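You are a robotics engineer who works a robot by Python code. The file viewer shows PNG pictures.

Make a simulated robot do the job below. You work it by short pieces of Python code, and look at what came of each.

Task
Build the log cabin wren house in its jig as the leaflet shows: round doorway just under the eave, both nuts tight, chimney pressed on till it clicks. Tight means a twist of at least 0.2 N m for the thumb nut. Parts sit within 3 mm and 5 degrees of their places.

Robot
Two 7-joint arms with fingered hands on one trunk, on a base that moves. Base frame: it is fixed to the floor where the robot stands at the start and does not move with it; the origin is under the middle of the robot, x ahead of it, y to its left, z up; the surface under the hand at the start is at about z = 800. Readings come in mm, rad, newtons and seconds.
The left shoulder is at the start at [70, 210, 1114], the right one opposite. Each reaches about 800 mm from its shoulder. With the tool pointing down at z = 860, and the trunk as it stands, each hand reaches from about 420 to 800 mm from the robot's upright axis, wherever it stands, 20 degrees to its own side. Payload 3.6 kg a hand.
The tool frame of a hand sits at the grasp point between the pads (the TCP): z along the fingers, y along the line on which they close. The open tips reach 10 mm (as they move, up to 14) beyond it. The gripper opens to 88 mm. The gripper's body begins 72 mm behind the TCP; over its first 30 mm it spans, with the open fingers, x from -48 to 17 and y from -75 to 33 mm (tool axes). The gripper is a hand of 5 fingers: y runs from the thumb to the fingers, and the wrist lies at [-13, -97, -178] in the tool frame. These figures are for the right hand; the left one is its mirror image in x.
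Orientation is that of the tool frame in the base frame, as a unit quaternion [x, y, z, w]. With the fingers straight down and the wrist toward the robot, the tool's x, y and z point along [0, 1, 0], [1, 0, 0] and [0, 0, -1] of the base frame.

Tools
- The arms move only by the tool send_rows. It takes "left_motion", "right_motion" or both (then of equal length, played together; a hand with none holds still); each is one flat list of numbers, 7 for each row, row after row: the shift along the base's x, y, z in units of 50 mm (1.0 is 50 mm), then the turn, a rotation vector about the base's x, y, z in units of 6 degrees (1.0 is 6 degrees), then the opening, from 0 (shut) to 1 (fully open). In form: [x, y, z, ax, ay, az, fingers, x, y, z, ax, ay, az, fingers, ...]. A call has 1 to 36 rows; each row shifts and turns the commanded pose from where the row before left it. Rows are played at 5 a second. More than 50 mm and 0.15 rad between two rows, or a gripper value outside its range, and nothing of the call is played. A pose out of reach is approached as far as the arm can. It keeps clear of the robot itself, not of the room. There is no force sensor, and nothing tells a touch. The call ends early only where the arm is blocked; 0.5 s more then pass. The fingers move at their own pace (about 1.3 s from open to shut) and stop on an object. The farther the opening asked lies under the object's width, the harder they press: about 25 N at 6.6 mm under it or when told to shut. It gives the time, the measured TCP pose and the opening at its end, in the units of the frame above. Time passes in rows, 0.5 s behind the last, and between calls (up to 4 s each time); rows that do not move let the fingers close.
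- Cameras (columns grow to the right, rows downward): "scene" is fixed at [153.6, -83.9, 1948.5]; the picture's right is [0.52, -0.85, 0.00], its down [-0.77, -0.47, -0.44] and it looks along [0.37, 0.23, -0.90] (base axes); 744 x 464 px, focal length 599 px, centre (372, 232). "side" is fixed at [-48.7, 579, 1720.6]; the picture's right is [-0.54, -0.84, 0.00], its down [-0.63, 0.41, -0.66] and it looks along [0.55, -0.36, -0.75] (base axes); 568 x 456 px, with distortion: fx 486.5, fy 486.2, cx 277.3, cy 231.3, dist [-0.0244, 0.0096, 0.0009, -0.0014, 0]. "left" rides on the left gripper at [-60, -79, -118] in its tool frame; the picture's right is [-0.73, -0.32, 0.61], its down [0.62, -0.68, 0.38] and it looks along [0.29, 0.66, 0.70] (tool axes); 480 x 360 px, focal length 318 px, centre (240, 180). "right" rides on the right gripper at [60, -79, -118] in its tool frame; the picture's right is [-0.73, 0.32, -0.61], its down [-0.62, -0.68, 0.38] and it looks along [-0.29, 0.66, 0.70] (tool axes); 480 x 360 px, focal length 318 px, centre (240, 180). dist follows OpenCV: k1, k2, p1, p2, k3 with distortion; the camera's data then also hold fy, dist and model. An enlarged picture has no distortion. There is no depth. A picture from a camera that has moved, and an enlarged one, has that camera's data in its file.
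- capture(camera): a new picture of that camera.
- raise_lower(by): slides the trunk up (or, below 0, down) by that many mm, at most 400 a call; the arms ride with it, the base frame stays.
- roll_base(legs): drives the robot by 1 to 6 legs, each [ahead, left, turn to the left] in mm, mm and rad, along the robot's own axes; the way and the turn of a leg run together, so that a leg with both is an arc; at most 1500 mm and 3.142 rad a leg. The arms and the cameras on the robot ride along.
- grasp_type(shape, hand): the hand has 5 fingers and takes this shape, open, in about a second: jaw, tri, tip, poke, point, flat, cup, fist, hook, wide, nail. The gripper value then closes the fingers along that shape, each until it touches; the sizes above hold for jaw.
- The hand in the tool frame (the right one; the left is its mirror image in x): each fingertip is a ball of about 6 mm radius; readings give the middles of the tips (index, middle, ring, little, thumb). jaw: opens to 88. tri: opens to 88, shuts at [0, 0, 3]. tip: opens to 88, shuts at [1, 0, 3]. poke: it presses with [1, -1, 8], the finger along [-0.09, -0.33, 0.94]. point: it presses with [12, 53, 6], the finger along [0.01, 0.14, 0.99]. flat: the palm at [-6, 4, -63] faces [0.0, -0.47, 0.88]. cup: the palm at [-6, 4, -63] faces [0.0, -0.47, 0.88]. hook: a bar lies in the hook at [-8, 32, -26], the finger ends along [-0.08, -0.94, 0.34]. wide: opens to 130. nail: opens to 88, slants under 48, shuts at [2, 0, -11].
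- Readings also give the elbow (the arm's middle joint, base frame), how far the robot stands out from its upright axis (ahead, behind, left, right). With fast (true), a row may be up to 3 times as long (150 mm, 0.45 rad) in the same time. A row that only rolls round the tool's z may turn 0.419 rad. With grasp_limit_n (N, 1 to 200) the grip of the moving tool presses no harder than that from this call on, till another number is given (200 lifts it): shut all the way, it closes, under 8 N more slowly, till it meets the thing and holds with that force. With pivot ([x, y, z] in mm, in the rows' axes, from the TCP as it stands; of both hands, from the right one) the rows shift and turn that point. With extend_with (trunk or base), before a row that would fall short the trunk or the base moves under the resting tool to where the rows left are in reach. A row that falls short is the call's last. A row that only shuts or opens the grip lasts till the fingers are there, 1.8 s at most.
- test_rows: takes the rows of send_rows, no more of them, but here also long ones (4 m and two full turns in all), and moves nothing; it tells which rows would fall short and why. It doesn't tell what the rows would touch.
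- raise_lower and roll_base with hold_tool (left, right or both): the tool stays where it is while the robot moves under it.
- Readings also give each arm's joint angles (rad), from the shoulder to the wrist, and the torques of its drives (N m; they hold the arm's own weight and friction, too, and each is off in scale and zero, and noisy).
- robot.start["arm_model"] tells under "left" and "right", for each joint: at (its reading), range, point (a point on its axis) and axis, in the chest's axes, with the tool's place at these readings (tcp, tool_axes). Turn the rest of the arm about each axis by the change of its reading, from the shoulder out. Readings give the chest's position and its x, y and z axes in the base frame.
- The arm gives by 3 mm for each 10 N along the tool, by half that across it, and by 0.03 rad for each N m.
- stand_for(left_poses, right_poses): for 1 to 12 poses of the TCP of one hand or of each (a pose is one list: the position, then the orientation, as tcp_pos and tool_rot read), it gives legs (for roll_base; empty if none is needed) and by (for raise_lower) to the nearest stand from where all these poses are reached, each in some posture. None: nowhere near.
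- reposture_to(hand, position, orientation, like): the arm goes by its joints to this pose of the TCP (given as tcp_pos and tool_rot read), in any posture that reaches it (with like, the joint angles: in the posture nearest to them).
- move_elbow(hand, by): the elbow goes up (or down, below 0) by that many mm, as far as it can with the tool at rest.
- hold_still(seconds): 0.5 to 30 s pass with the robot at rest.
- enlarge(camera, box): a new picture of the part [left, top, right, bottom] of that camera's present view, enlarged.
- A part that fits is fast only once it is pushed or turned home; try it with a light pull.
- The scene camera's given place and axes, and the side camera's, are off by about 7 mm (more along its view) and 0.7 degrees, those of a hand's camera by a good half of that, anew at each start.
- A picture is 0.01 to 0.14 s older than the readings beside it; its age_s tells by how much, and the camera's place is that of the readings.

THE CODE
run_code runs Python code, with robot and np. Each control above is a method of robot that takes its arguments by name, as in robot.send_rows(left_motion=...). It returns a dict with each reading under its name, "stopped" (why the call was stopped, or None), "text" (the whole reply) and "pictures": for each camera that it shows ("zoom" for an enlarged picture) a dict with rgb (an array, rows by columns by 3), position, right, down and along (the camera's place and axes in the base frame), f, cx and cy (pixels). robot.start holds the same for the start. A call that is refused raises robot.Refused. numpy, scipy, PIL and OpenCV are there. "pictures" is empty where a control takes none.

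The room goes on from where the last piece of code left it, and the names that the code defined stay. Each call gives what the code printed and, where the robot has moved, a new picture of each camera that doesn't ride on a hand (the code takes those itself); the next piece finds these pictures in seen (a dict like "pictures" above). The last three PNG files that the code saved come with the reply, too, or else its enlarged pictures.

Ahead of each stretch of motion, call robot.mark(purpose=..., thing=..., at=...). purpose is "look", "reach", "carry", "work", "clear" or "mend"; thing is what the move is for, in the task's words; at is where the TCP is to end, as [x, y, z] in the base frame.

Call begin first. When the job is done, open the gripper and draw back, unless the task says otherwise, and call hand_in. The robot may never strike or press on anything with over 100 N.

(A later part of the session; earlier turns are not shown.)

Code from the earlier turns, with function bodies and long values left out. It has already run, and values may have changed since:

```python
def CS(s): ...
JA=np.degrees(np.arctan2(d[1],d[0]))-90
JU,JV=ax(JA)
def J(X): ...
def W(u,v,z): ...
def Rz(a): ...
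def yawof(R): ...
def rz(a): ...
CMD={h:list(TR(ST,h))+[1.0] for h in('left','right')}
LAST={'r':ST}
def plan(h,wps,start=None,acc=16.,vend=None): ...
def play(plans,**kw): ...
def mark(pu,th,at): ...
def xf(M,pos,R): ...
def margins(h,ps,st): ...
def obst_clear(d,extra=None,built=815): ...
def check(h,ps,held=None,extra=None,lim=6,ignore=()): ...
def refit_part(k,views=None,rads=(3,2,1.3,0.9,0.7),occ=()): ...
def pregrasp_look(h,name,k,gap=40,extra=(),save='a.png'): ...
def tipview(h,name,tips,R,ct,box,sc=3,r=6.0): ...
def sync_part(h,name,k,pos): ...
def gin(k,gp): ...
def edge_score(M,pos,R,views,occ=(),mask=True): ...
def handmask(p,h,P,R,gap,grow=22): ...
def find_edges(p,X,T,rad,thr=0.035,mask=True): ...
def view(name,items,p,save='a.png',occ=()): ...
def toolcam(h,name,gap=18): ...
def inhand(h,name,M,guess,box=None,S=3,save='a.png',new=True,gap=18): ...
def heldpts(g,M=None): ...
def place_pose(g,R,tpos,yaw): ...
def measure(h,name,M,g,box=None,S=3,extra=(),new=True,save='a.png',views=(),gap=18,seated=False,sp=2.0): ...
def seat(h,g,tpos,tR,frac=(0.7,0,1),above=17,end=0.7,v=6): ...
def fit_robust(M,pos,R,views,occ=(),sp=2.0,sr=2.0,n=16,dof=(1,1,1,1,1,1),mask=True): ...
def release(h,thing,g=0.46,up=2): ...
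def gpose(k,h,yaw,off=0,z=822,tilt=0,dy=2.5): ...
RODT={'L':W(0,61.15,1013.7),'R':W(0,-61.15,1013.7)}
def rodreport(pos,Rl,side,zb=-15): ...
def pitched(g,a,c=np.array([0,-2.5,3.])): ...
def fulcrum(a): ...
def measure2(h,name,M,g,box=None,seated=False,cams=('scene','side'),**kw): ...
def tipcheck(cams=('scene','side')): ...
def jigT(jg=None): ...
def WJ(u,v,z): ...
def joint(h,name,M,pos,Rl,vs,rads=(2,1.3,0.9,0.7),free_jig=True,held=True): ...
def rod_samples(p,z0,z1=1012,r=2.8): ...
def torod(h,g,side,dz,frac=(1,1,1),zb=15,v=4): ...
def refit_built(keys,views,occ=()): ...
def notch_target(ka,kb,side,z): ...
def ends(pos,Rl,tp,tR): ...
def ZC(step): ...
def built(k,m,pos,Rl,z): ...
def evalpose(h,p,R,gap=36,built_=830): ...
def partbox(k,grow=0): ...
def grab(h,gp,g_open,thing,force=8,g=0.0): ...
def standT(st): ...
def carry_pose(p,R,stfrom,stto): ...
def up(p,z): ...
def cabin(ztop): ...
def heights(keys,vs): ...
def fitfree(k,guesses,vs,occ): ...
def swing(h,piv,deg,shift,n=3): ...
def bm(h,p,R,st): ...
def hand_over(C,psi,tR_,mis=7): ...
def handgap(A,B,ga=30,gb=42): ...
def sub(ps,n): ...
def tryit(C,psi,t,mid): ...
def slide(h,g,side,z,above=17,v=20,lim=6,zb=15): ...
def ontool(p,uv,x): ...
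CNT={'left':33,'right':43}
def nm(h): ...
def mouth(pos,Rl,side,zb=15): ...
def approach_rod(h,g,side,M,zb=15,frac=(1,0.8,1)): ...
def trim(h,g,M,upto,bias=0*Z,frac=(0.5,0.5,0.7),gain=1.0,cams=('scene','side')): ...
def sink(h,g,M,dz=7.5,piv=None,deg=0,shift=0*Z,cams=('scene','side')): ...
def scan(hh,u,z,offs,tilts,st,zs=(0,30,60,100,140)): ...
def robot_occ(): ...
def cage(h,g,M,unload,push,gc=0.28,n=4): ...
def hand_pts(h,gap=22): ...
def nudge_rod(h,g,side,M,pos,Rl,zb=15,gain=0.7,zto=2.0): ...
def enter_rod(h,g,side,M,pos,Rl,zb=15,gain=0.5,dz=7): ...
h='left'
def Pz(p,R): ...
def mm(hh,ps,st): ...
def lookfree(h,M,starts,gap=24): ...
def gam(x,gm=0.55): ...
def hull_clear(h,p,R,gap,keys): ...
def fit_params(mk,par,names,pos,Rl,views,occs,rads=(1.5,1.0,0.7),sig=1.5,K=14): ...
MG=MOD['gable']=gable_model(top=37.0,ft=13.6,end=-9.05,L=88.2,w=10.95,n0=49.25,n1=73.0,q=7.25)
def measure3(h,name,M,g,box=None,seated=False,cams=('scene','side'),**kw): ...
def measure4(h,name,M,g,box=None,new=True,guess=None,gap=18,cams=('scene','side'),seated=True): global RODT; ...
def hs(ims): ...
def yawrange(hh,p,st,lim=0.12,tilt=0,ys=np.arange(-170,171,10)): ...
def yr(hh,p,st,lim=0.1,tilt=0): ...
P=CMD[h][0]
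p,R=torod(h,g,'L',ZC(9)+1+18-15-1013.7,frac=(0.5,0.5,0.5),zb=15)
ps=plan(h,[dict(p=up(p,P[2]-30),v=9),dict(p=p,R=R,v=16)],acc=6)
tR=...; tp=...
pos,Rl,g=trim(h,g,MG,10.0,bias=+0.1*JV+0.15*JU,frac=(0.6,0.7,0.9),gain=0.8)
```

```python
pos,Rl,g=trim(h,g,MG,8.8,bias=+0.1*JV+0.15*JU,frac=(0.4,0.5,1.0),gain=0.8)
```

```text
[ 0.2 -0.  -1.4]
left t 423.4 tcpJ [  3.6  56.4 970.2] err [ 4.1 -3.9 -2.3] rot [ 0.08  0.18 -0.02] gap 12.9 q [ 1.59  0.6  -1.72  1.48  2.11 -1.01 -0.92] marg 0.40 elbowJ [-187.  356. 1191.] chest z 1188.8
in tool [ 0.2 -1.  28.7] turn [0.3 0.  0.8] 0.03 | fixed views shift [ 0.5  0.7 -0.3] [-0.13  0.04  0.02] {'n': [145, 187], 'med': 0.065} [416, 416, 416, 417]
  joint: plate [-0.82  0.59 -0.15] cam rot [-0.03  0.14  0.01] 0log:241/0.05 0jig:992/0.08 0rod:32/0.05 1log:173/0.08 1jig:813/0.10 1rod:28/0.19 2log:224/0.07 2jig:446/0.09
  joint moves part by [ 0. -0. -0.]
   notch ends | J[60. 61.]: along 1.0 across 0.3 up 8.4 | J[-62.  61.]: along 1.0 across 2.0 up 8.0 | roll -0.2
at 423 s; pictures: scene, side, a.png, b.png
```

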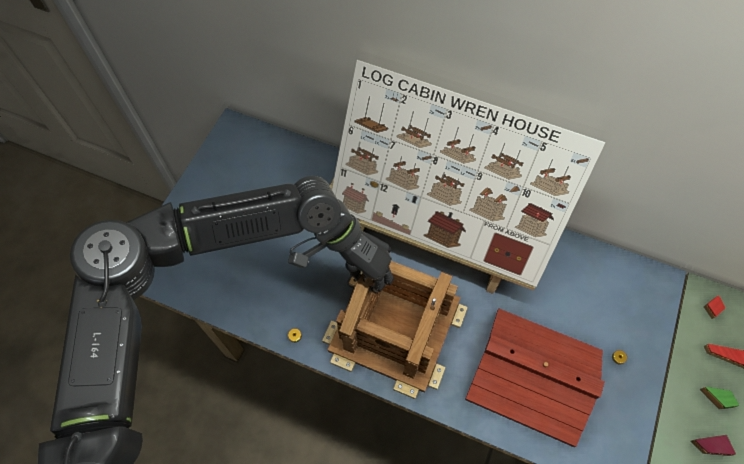

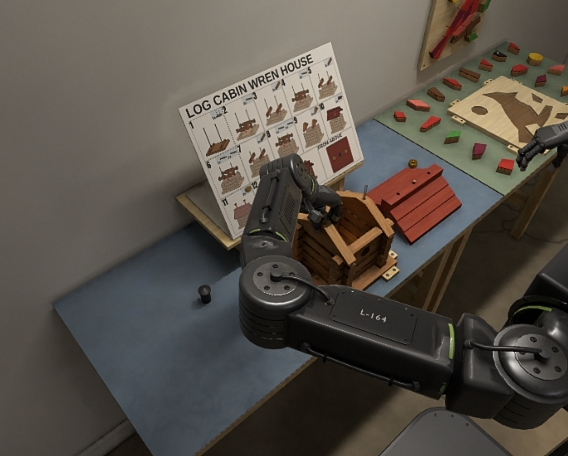

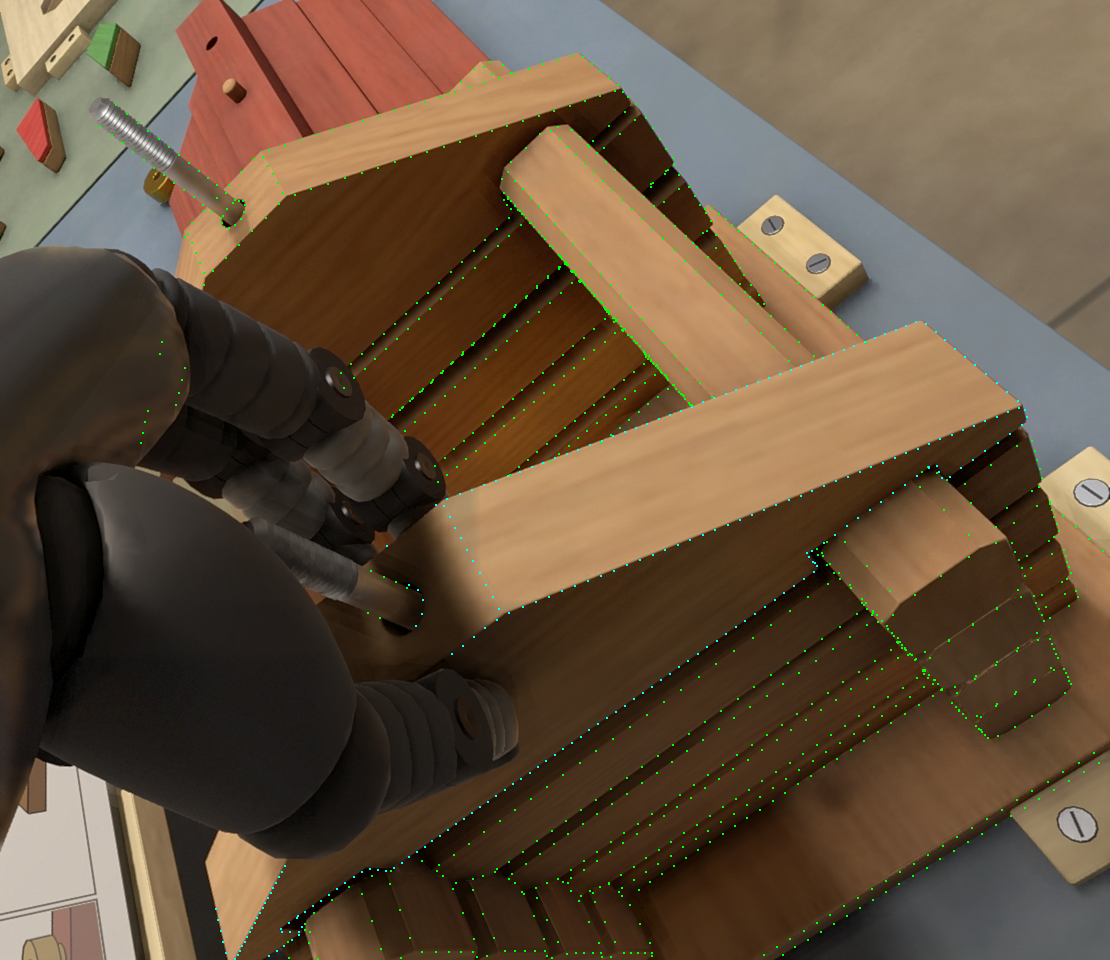

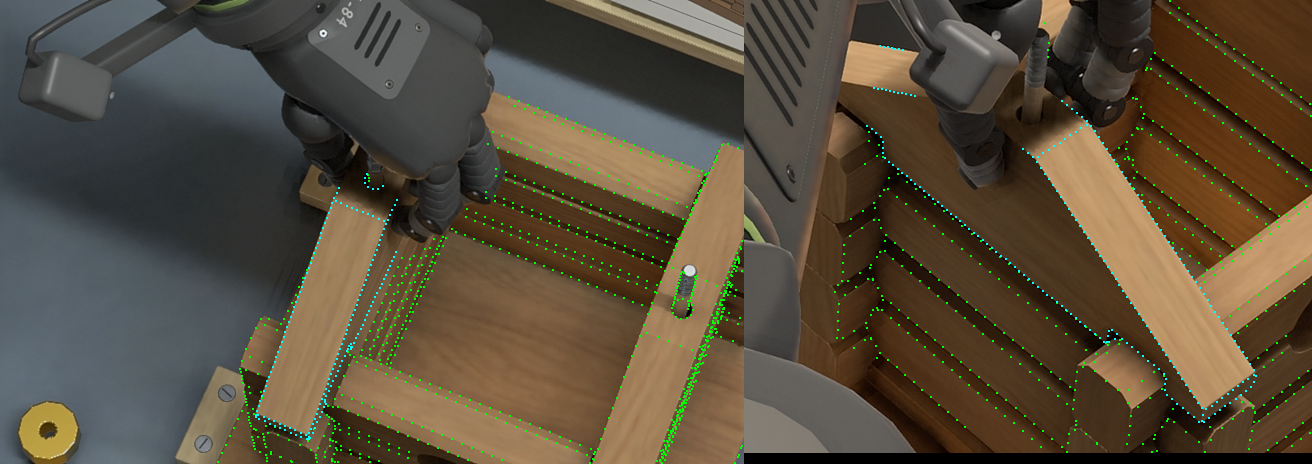

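```python
P,R,gg=CMD[h];piv=np.array([pos[0],pos[1],P[2]]);T=Rz(0.45);P2=piv+T@(P-piv)-0.75*JU-0.8*JV
play({h:[((P+P2)/2,Rz(0.22)@R,gg),(P2-[0,0,0.3],T@R,gg),(P2-[0,0,1.2],T@R,gg),(P2-[0,0,2.4],T@R,gg)]})
pos,Rl,g=measure4(h,nm(h),MG,g);ends(pos,Rl,tp,tR)
```

```text
left t 424.7 tcpJ [  0.6  55.9 969.2] err [ 1.  -4.  -0.7] rot [0.08 0.06 0.11] gap 13.3 q [ 1.59  0.6  -1.73  1.49  2.1  -1.   -0.9 ] marg 0.42 elbowJ [-187.  356. 1191.] chest z 1188.8
in tool [ 1.  -2.  28.6] turn [ 0.3 -0.3  5. ] 0.034 | fixed views shift [-0.9 -0.9  1.6] [-0.15 -0.02  0.04] {'n': [146, 189], 'med': 0.06} [421, 421, 422, 423]
  joint: plate [-0.73  0.57 -0.17] cam rot [-0.04 -0.01  0.03] 0log:239/0.05 0jig:859/0.09 0rod:31/0.09 1log:177/0.08 1jig:777/0.18 1rod:28/0.12 2log:228/0.05 2jig:466/0.10
  joint moves part by [-0. -0. -0.]
   notch ends | J[60. 61.]: along 0.1 across -5.6 up 7.3 | J[-62.  61.]: along 0.7 across 5.8 up 7.5 | roll -0.1
at 425 s; pictures: scene, side, a.png, b.png
```

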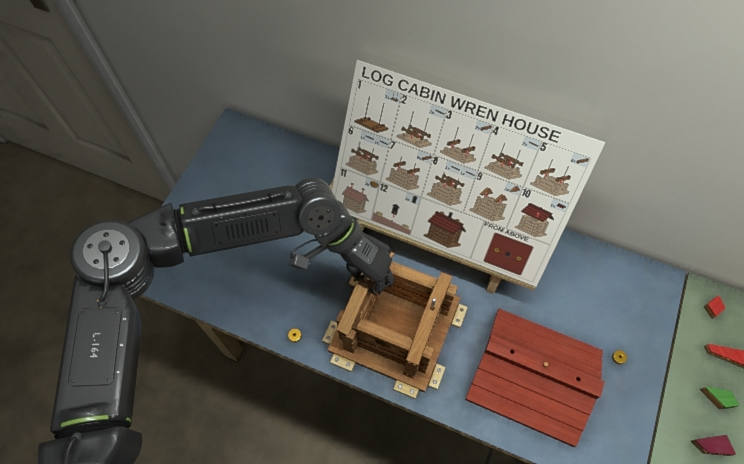

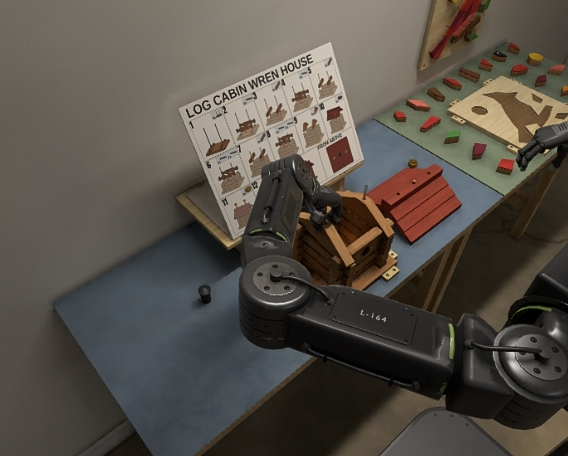

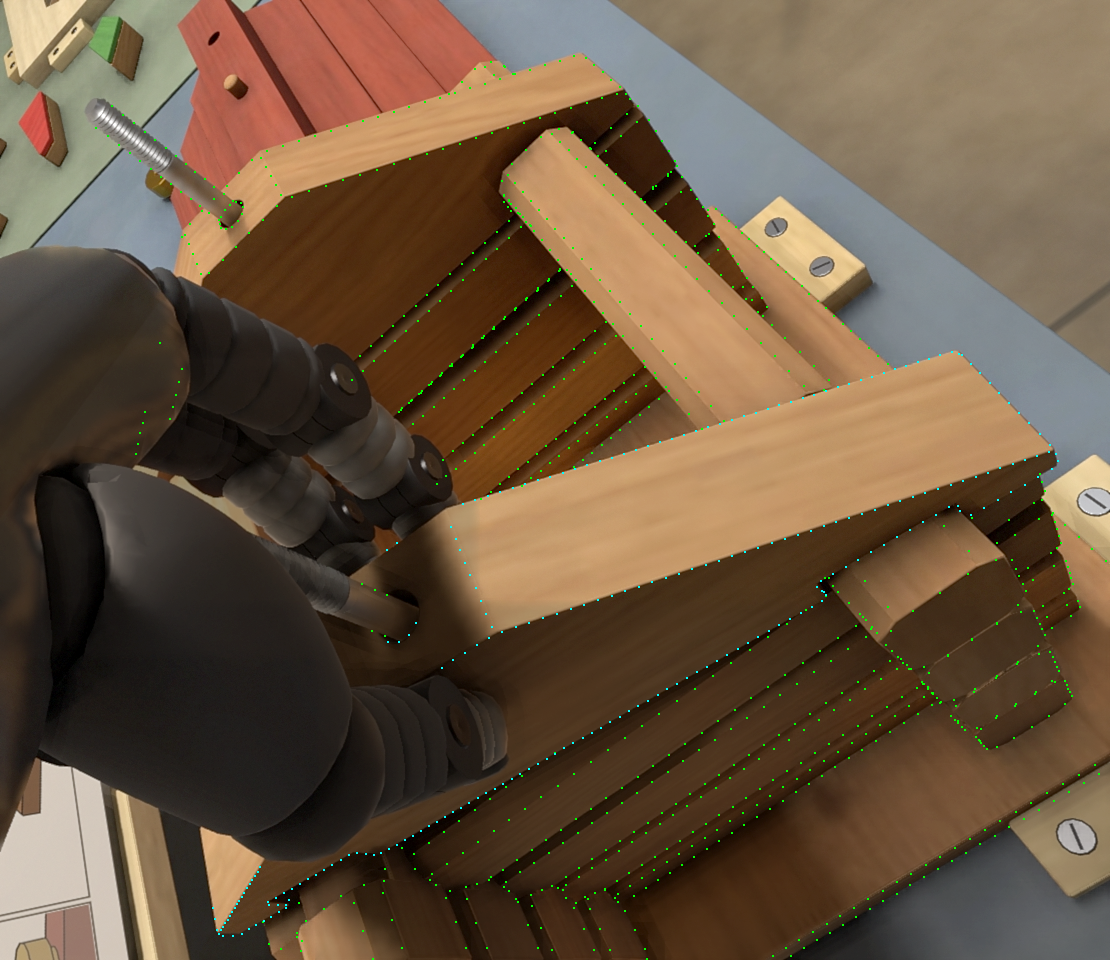

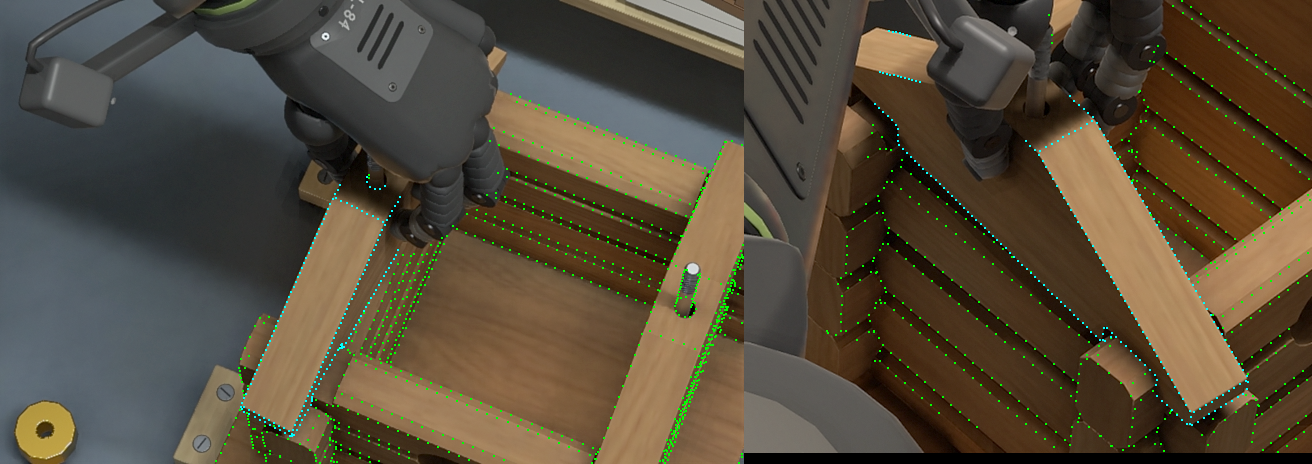

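```python
mark('mend','second gable',CMD[h][0])
P,R,_=CMD[h];gl=0.235;P1=P+[0,0,1.8];piv=np.array([pos[0],pos[1],P1[2]])
ps=[(P1,R,0.0),(P1,R,gl)]+[(piv+Rz(a)@(P1-piv),Rz(a)@R,gl) for a in (1.1,2.2)]
play({h:ps},grasp_limit_n=8);print(LAST['r']['left_fingertips'])
g=(g[0],(Rz(2.2)@R).T@tR@(Rz(180) if Rl[:,0]@tR[:,0]<0 else np.eye(3)))
pos,Rl,g=measure4(h,nm(h),MG,g,guess=pos);ends(pos,Rl,tp,tR)
```

```text
left t 426.4 tcpJ [  1.4  55.7 971.3] err [ 2.7 -3.  -1.7] rot [ 0.11  0.28 -0.25] gap 23.9 q [ 1.6   0.61 -1.73  1.5   2.09 -0.98 -0.86] marg 0.43 elbowJ [-188.  356. 1191.] chest z 1188.8
[[-7.0, 15.7, 2.9], [8.6, 15.9, 3.3], [20.7, -6.1, -48.3], [30.4, -7.0, -53.5], [0.8, -18.9, 1.6]]
in tool [ 0.3 -1.  29.9] turn [0.4 0.  3.8] 0.041 | fixed views shift [0.7 0.5 1.2] [-0.11 -0.04  0.01] {'n': [145, 184], 'med': 0.062} [412, 412, 412, 412]
  joint: plate [-0.87  0.64 -0.21] cam rot [0.03 0.05 0.03] 0log:223/0.05 0jig:901/0.08 0rod:30/0.07 1log:176/0.09 1jig:790/0.10 1rod:28/0.25 2log:222/0.05 2jig:439/0.09
  joint moves part by [ 0. -0. -0.]
   notch ends | J[60. 61.]: along 0.2 across -4.5 up 7.2 | J[-62.  61.]: along 0.4 across 3.6 up 7.1 | roll 0.2
at 426 s; pictures: scene, side, a.png, b.png
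```

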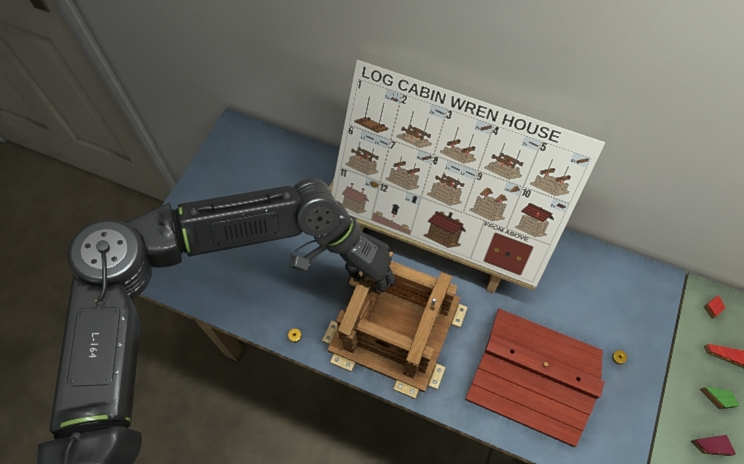

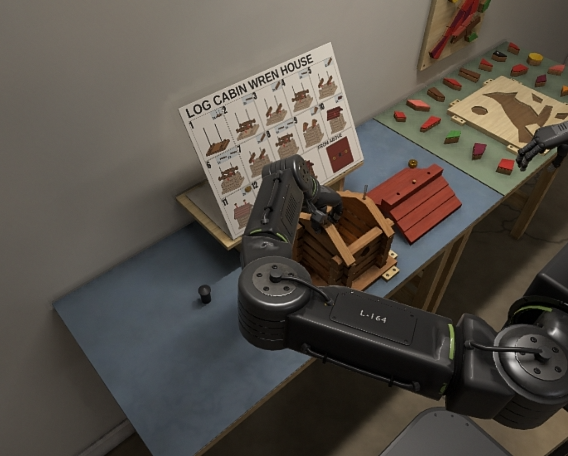

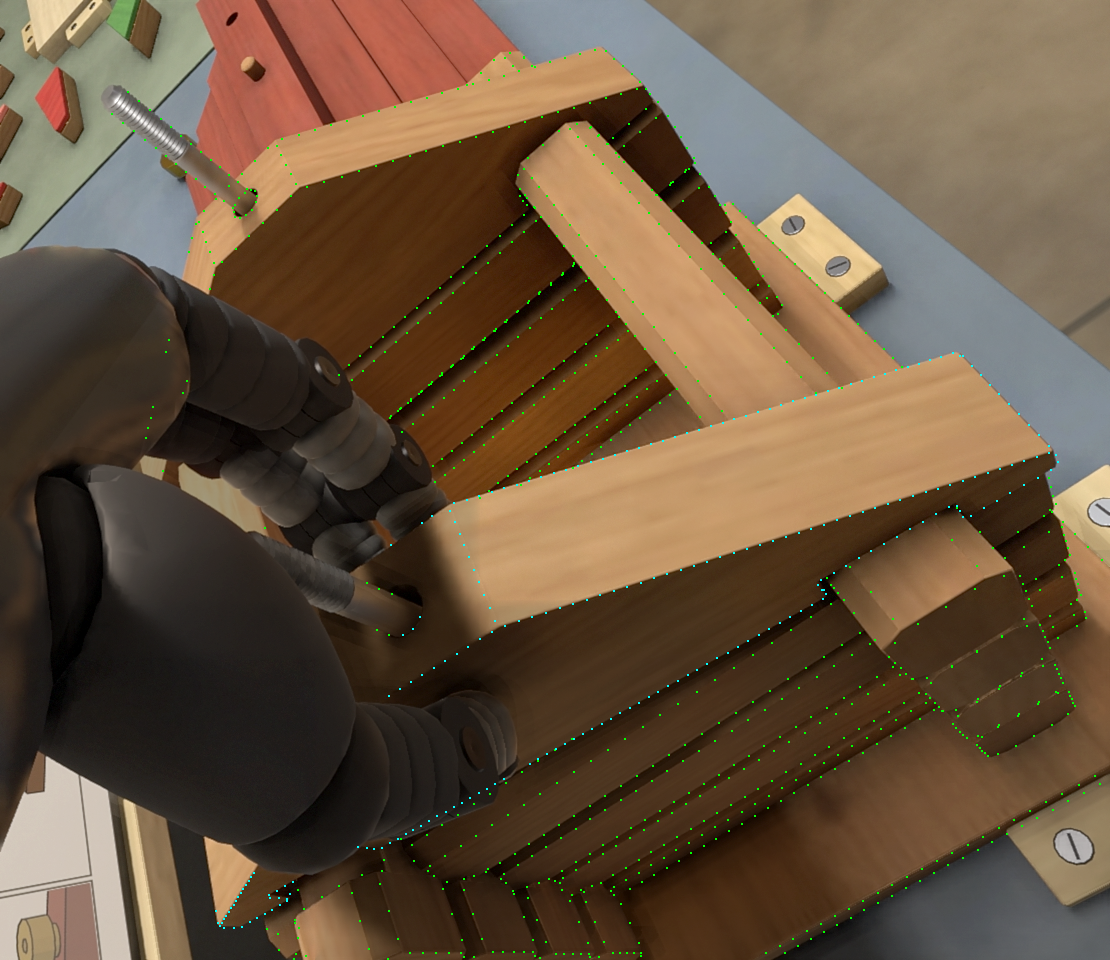

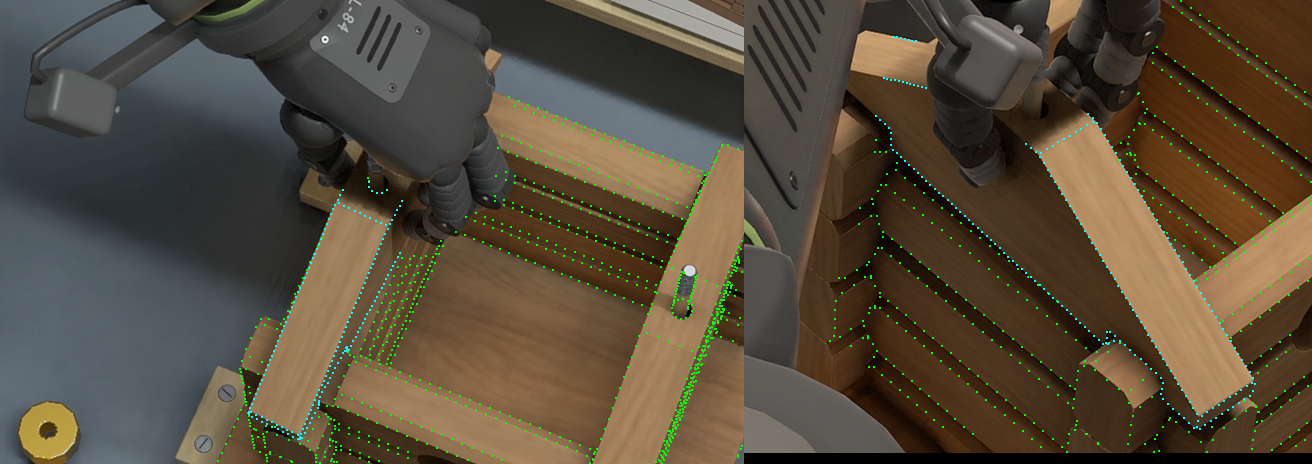

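```python
P,R,_=CMD[h];gl=0.19
play({h:[(P,R,gl),(P+[0,0,1.0]+0.2*JV,R,gl),(P+[0,0,1.8]+0.3*JV,R,gl)]},grasp_limit_n=200);print(LAST['r']['left_fingertips'])
g=(g[0],R.T@Rz(2.2)@Rl)
pos,Rl,g=measure4(h,nm(h),MG,g,guess=pos+[0,0,1]);ends(pos,Rl,tp,tR)
```

```text
left t 427.9 tcpJ [  1.6  56.5 971.7] err [ 2.  -3.  -2.4] rot [ 0.11  0.28 -0.25] gap 20.2 q [ 1.6   0.61 -1.73  1.5   2.09 -0.98 -0.86] marg 0.43 elbowJ [-188.  356. 1191.] chest z 1188.6
[[-6.8, 13.1, 3.1], [7.6, 13.8, 0.9], [20.8, -5.7, -53.9], [31.5, -5.4, -58.5], [0.5, -16.9, 1.6]]
in tool [-0.  -0.3 29.9] turn [ 0.1 -0.   0.1] 0.035 | fixed views shift [0.2 0.8 0.3] [-0.13  0.01 -0.03] {'n': [150, 185], 'med': 0.07} [415, 415, 415, 415]
  joint: plate [-0.85  0.57 -0.2 ] cam rot [-0.02  0.04  0.07] 0log:249/0.05 0jig:910/0.08 0rod:30/0.09 1log:179/0.10 1jig:797/0.10 1rod:29/0.15 2log:227/0.06 2jig:468/0.08
  joint moves part by [-0. -0. -0.]
   notch ends | J[60. 61.]: along 0.3 across -2.5 up 8.3 | J[-62.  61.]: along 0.4 across 1.3 up 8.2 | roll 0.2
at 428 s; pictures: scene, side, a.png, b.png
```

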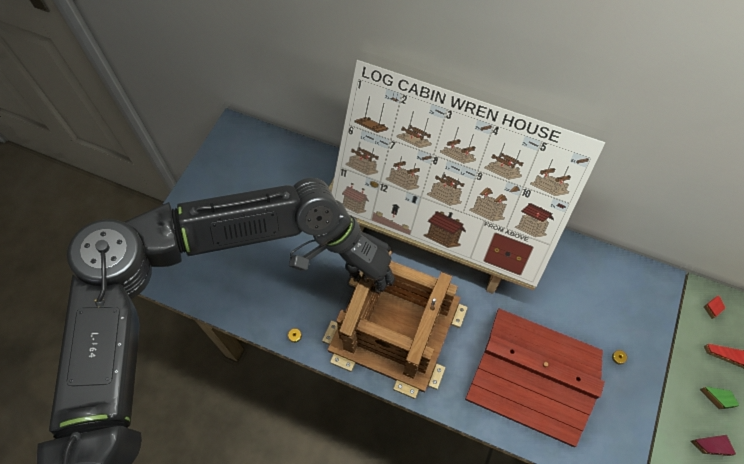

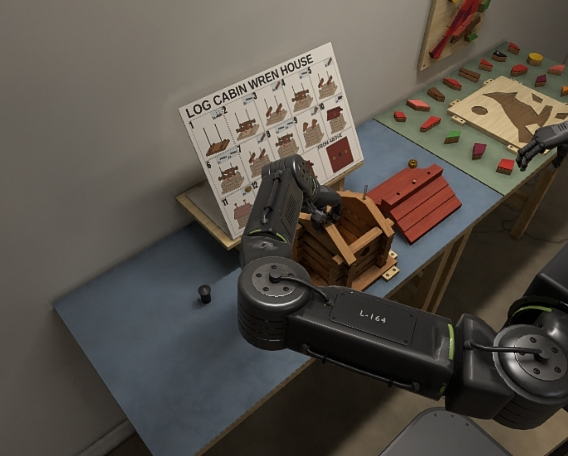

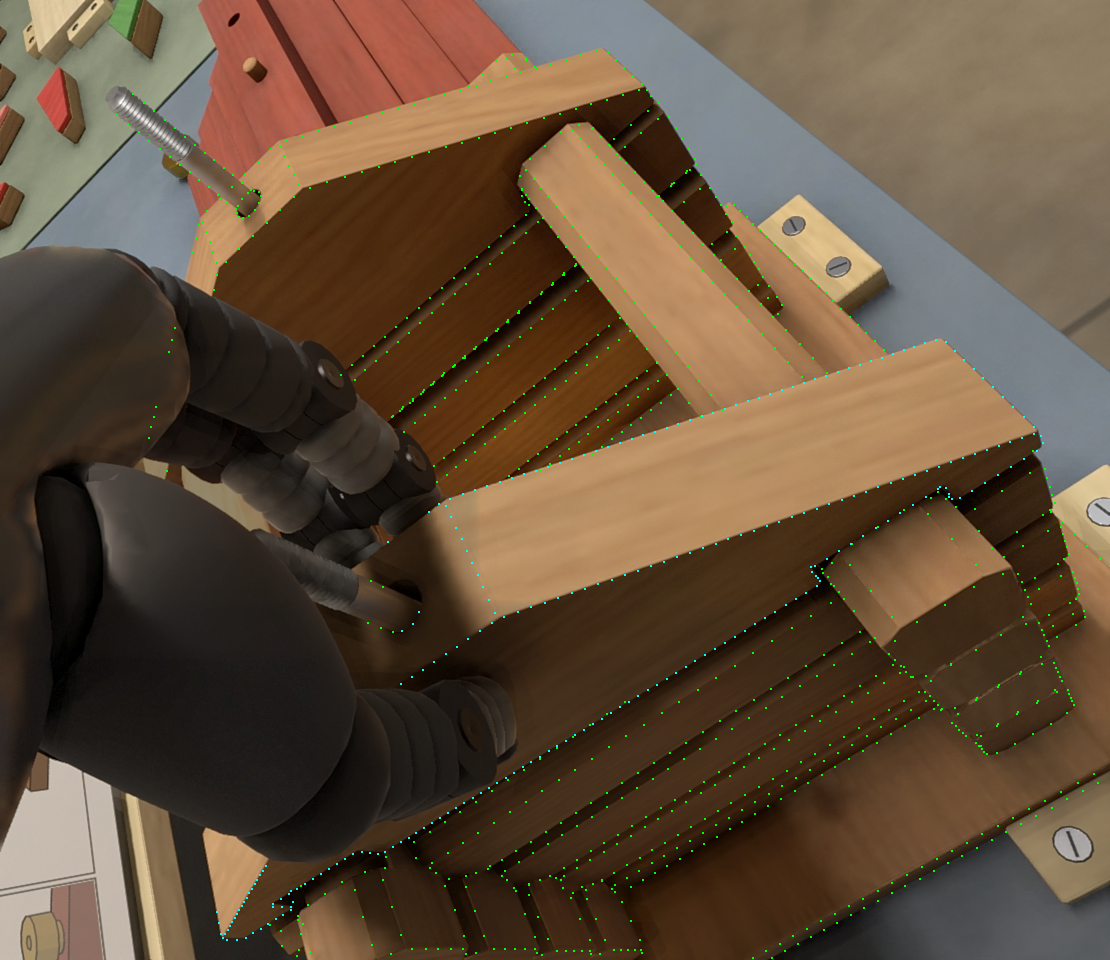

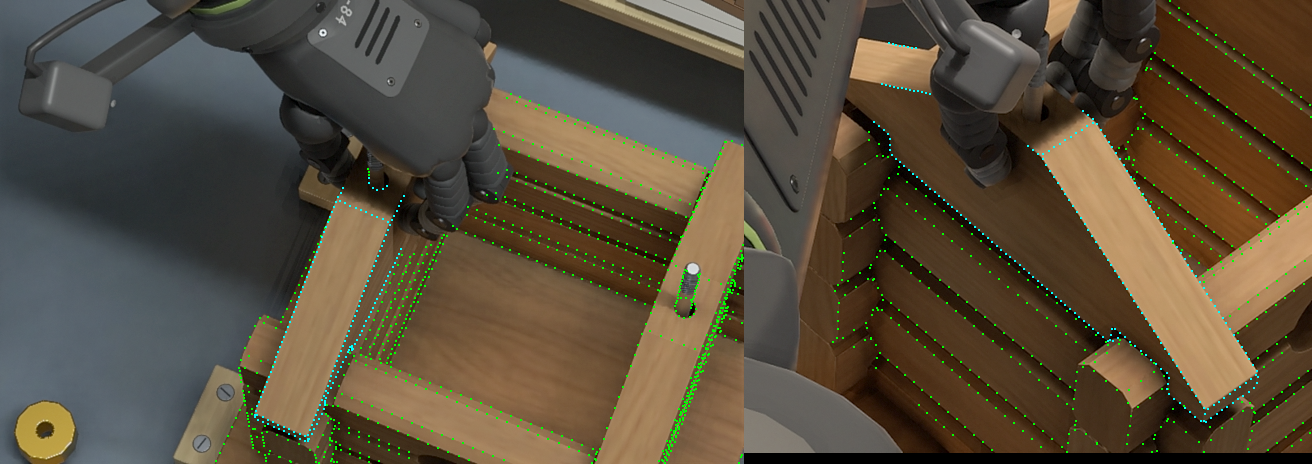

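```python
refit_built(['A','G'],[CS('L%d'%(CNT['left']-1))]+cabin(940),occ=xf(MG,pos,Rl)['H'])
tp,tR=notch_target('A','G',JV,ZC(9)+1.0);ends(pos,Rl,tp,tR)
P,R,gg=CMD[h];piv=np.array([pos[0],pos[1],P[2]]);a=(yawof(tR)-yawof(Rl)+90)%180-90;d=(tp-pos)*[1,1,0]*0.6;print(a,Rz(JA).T@d)
play({h:[(piv+Rz(a*f)@(P-piv)+d*f-[0,0,0.6*f],Rz(a*f)@R,gg) for f in (0.5,1)]})
pos,Rl,g=measure4(h,nm(h),MG,g);ends(pos,Rl,tp,tR)
```

```text
A lies at [ 60.6  -0.2 919.9] yaw 0.37 {'n': [81, 436, 233], 'med': 0.218}
   G lies at [-61.4  -1.2 919.9] yaw 0.05 {'n': [405, 579, 456], 'med': 0.115}
   notch ends | J[60. 61.]: along 0.2 across -2.5 up 8.3 | J[-62.  61.]: along 0.2 across 1.7 up 8.2 | roll 0.2
1.9418665545466638 [-0.127  0.263  0.   ]
left t 428.9 tcpJ [  1.4  56.2 972.2] err [ 1.8 -3.8 -0.6] rot [-0.1   0.17 -0.01] gap 16.9 q [ 1.6   0.62 -1.73  1.52  2.08 -0.96 -0.82] marg 0.46 elbowJ [-190.  359. 1194.] chest z 1188.6
in tool [ 0.6  0.  29.9] turn [0.2 0.1 1.7] 0.037 | fixed views shift [-0.4  0.2  0.8] [-0.14 -0.06 -0.03] {'n': [149, 185], 'med': 0.061} [415, 415, 416, 416]
  joint: plate [-0.88  0.6  -0.19] cam rot [0.04 0.08 0.05] 0log:245/0.04 0jig:911/0.07 0rod:30/0.06 1log:176/0.08 1jig:819/0.09 1rod:29/0.27 2log:224/0.05 2jig:483/0.08
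  joint moves part by [-0.  -0.  -0.1]
   notch ends | J[60. 61.]: along 0.3 across -2.3 up 8.4 | J[-62.  61.]: along 0.3 across 1.5 up 8.1 | roll 0.3
at 429 s; pictures: scene, side, a.png, b.png
```

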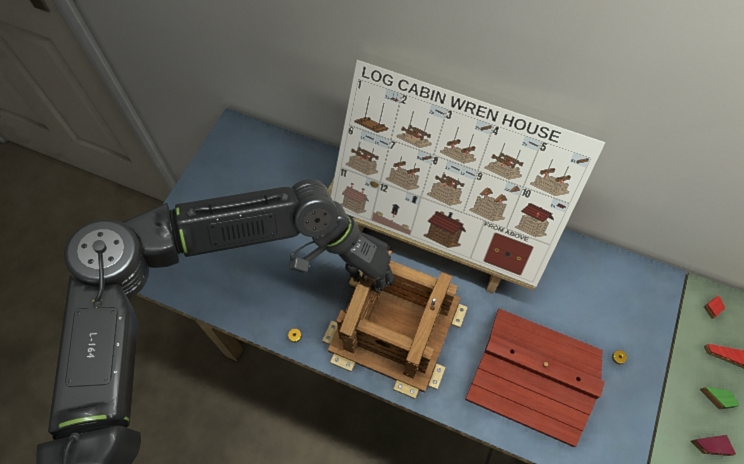

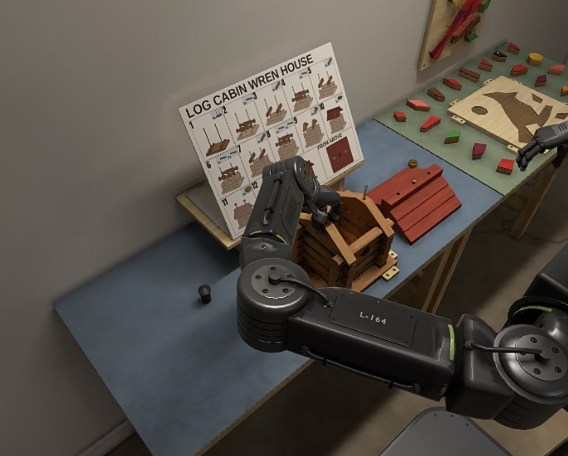

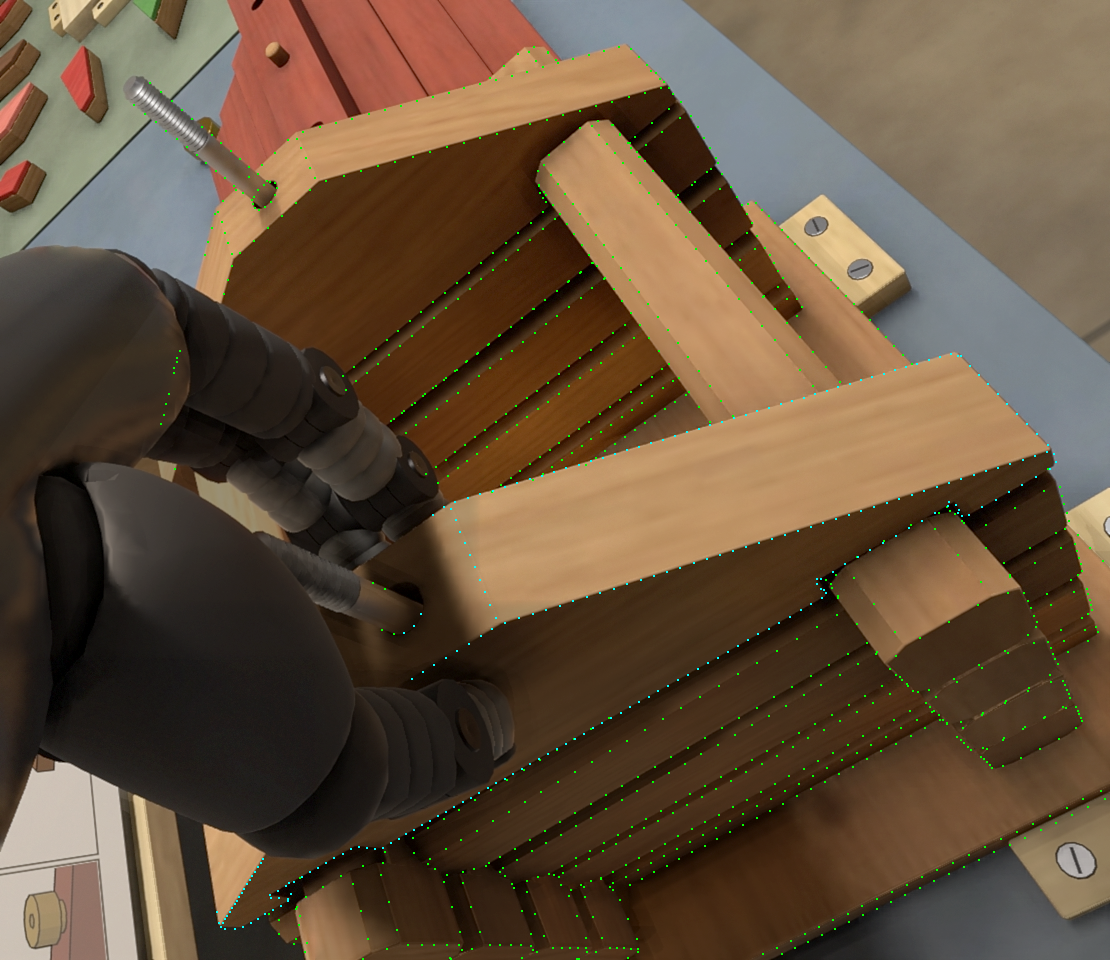

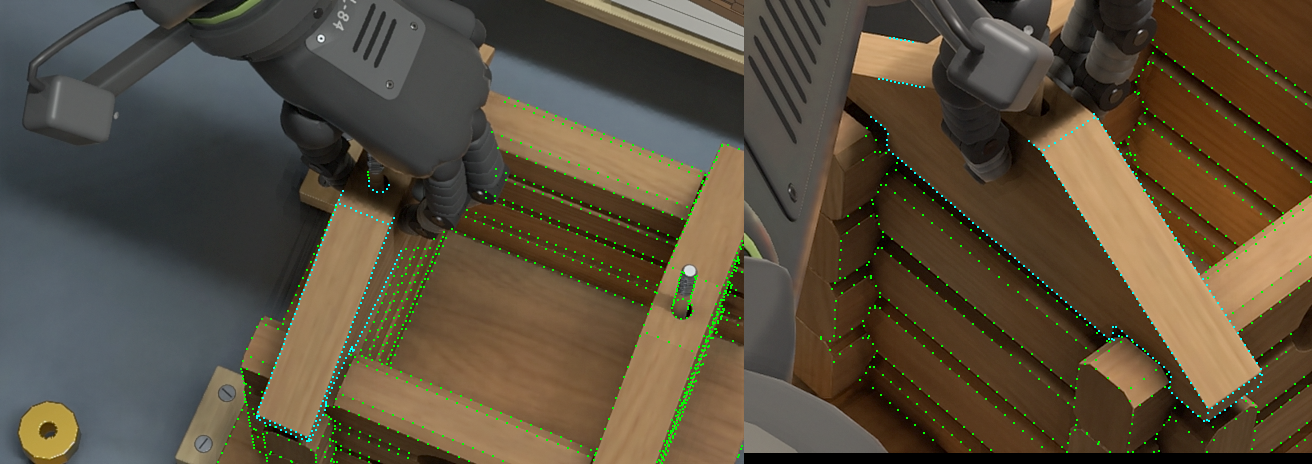

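```python
P,R,gg=CMD[h];piv=np.array([pos[0],pos[1],P[2]]);a=1.7;d=0.35*JV-0.15*JU
play({h:[(piv+Rz(a*f)@(P-piv)+d*f-[0,0,0.5*f],Rz(a*f)@R,gg) for f in (0.5,1)]});print(LAST['r']['left_fingertips'])
pos,Rl,g=measure4(h,nm(h),MG,g);ends(pos,Rl,tp,tR)
```

```text
left t 430.0 tcpJ [  1.2  56.6 971.9] err [ 1.8 -3.9 -1. ] rot [-0.19  0.28 -0.2 ] gap 17.6 q [ 1.61  0.63 -1.74  1.54  2.06 -0.94 -0.78] marg 0.48 elbowJ [-191.  365. 1191.] chest z 1188.6
[[-6.8, 13.1, 3.1], [6.7, 14.4, 3.2], [21.5, -3.3, -54.1], [30.7, -4.4, -59.0], [0.5, -16.5, 1.9]]
in tool [ 0.3  0.1 30. ] turn [ 0.5 -0.5 -0.1] 0.034 | fixed views shift [-0.3  0.2  0.3] [-0.01  0.01 -0.07] {'n': [146, 179], 'med': 0.064} [416, 416, 416, 416]
  joint: plate [-0.89  0.61 -0.19] cam rot [-0.02  0.2   0.07] 0log:245/0.03 0jig:929/0.08 0rod:30/0.08 1log:177/0.10 1jig:824/0.09 1rod:29/0.28 2log:218/0.05 2jig:477/0.08
  joint moves part by [-0. -0. -0.]
   notch ends | J[60. 61.]: along -0.2 across -0.0 up 7.4 | J[-62.  61.]: along -0.2 across 0.0 up 8.3 | roll 0.8
at 430 s; pictures: scene, side, a.png, b.png
```

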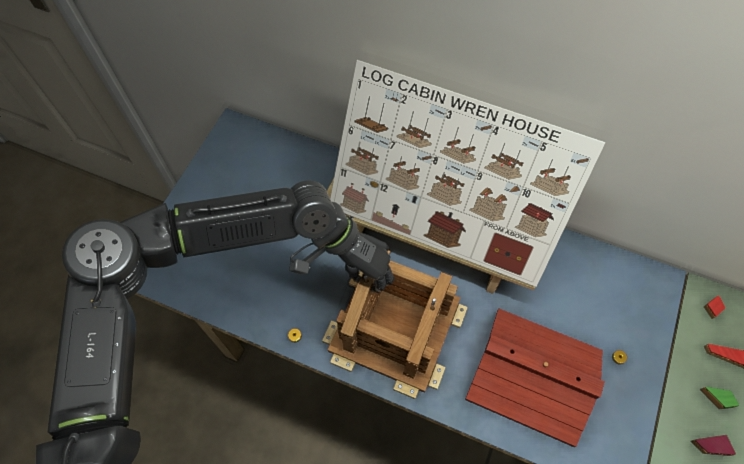

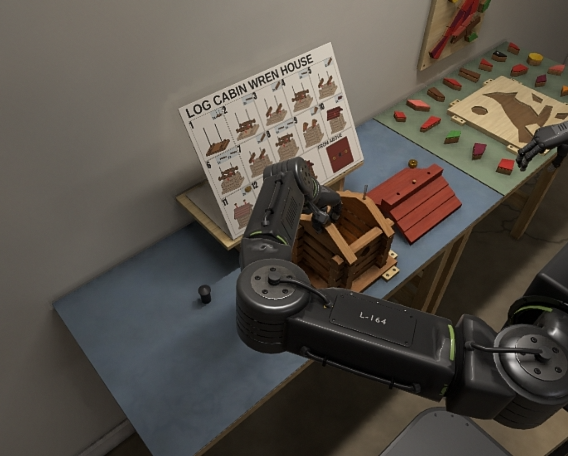

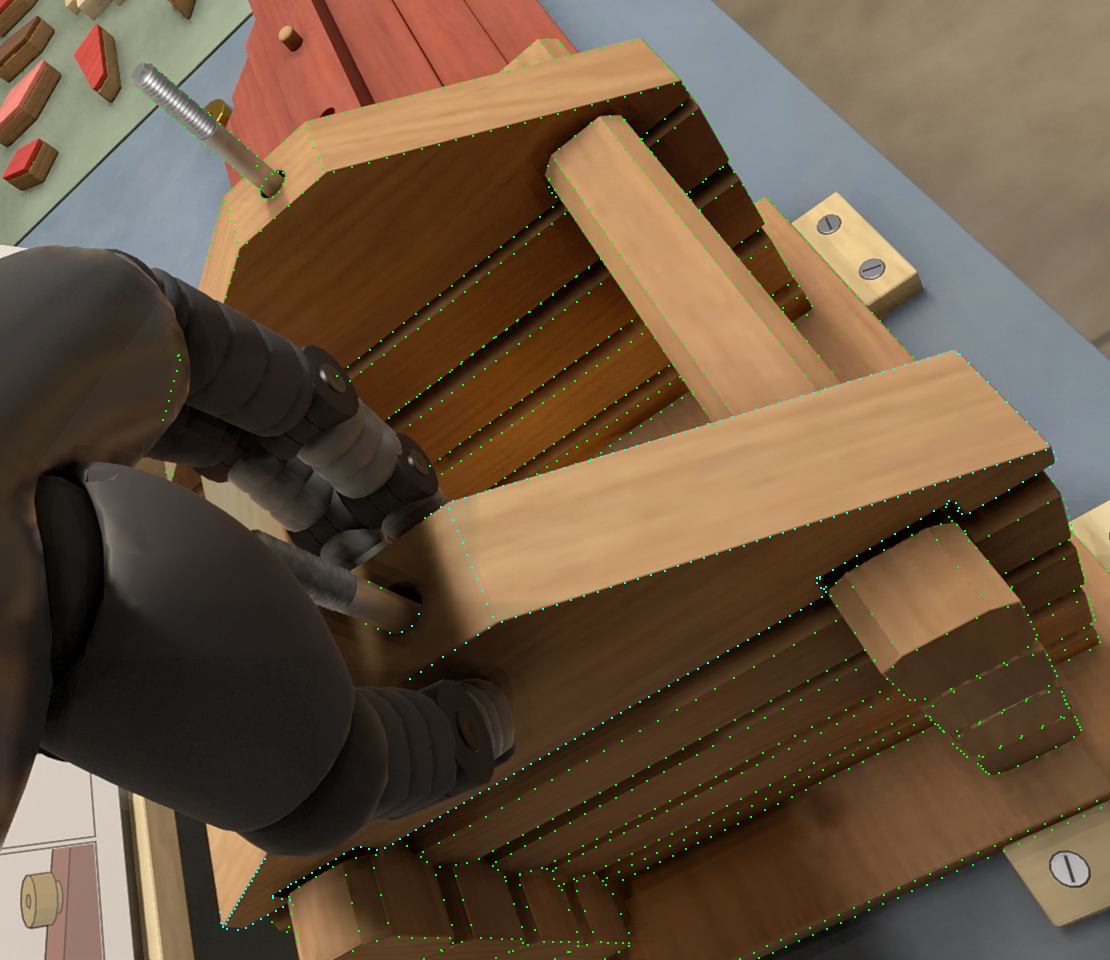

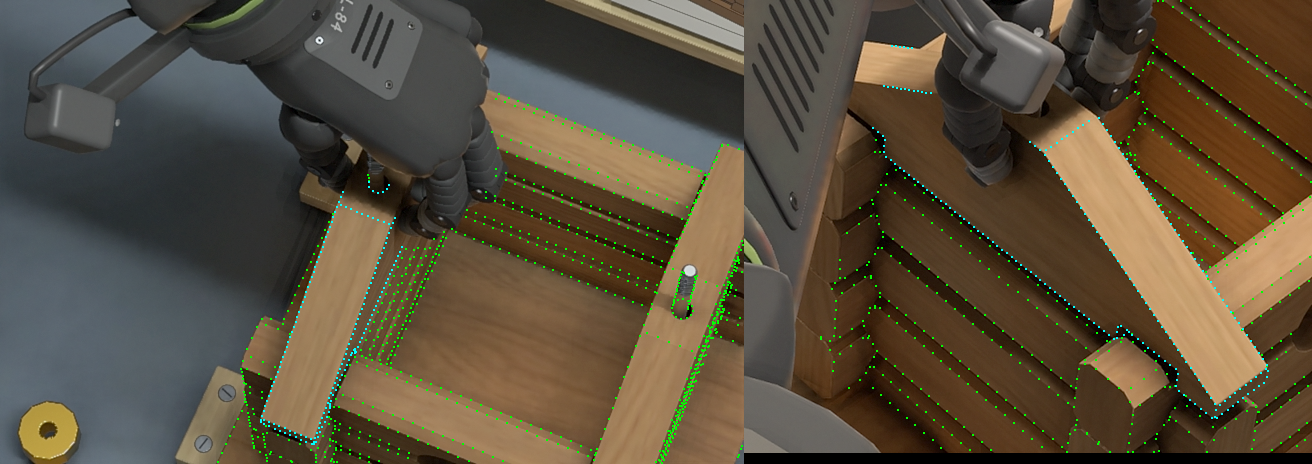

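```python
mark('carry','second gable',CMD[h][0]-[0,0,6])
pos,Rl,g=sink(h,g,MG,dz=5.5)
```

```text
left t 431.2 tcpJ [  1.9  58.1 966.1] err [ 2.5 -2.3 -1.7] rot [-0.2   0.17 -0.33] gap 18.8 q [ 1.59  0.63 -1.74  1.53  2.06 -0.93 -0.78] marg 0.48 elbowJ [-190.  364. 1189.] chest z 1187.5
in tool [ 0.3  0.2 25.6] turn [-0.1  0.3 -1.2] 0.034 | fixed views shift [-0.3  0.5  0.4] [-0.05 -0.07 -0.03] {'n': [148, 168], 'med': 0.055} [398, 398, 398, 398]
  joint: plate [-0.75  0.6  -0.19] cam rot [-0.01  0.06  0.05] 0log:232/0.04 0jig:939/0.08 0rod:31/0.13 1log:181/0.08 1jig:812/0.10 1rod:28/0.23 2log:202/0.05 2jig:463/0.08
  joint moves part by [ 0. -0. -0.]
   notch ends | J[60. 61.]: along 0.0 across 1.2 up 7.0 | J[-62.  61.]: along 0.0 across -1.2 up 7.2 | roll 0.7
at 431 s; pictures: scene, side, a.png, b.png
```

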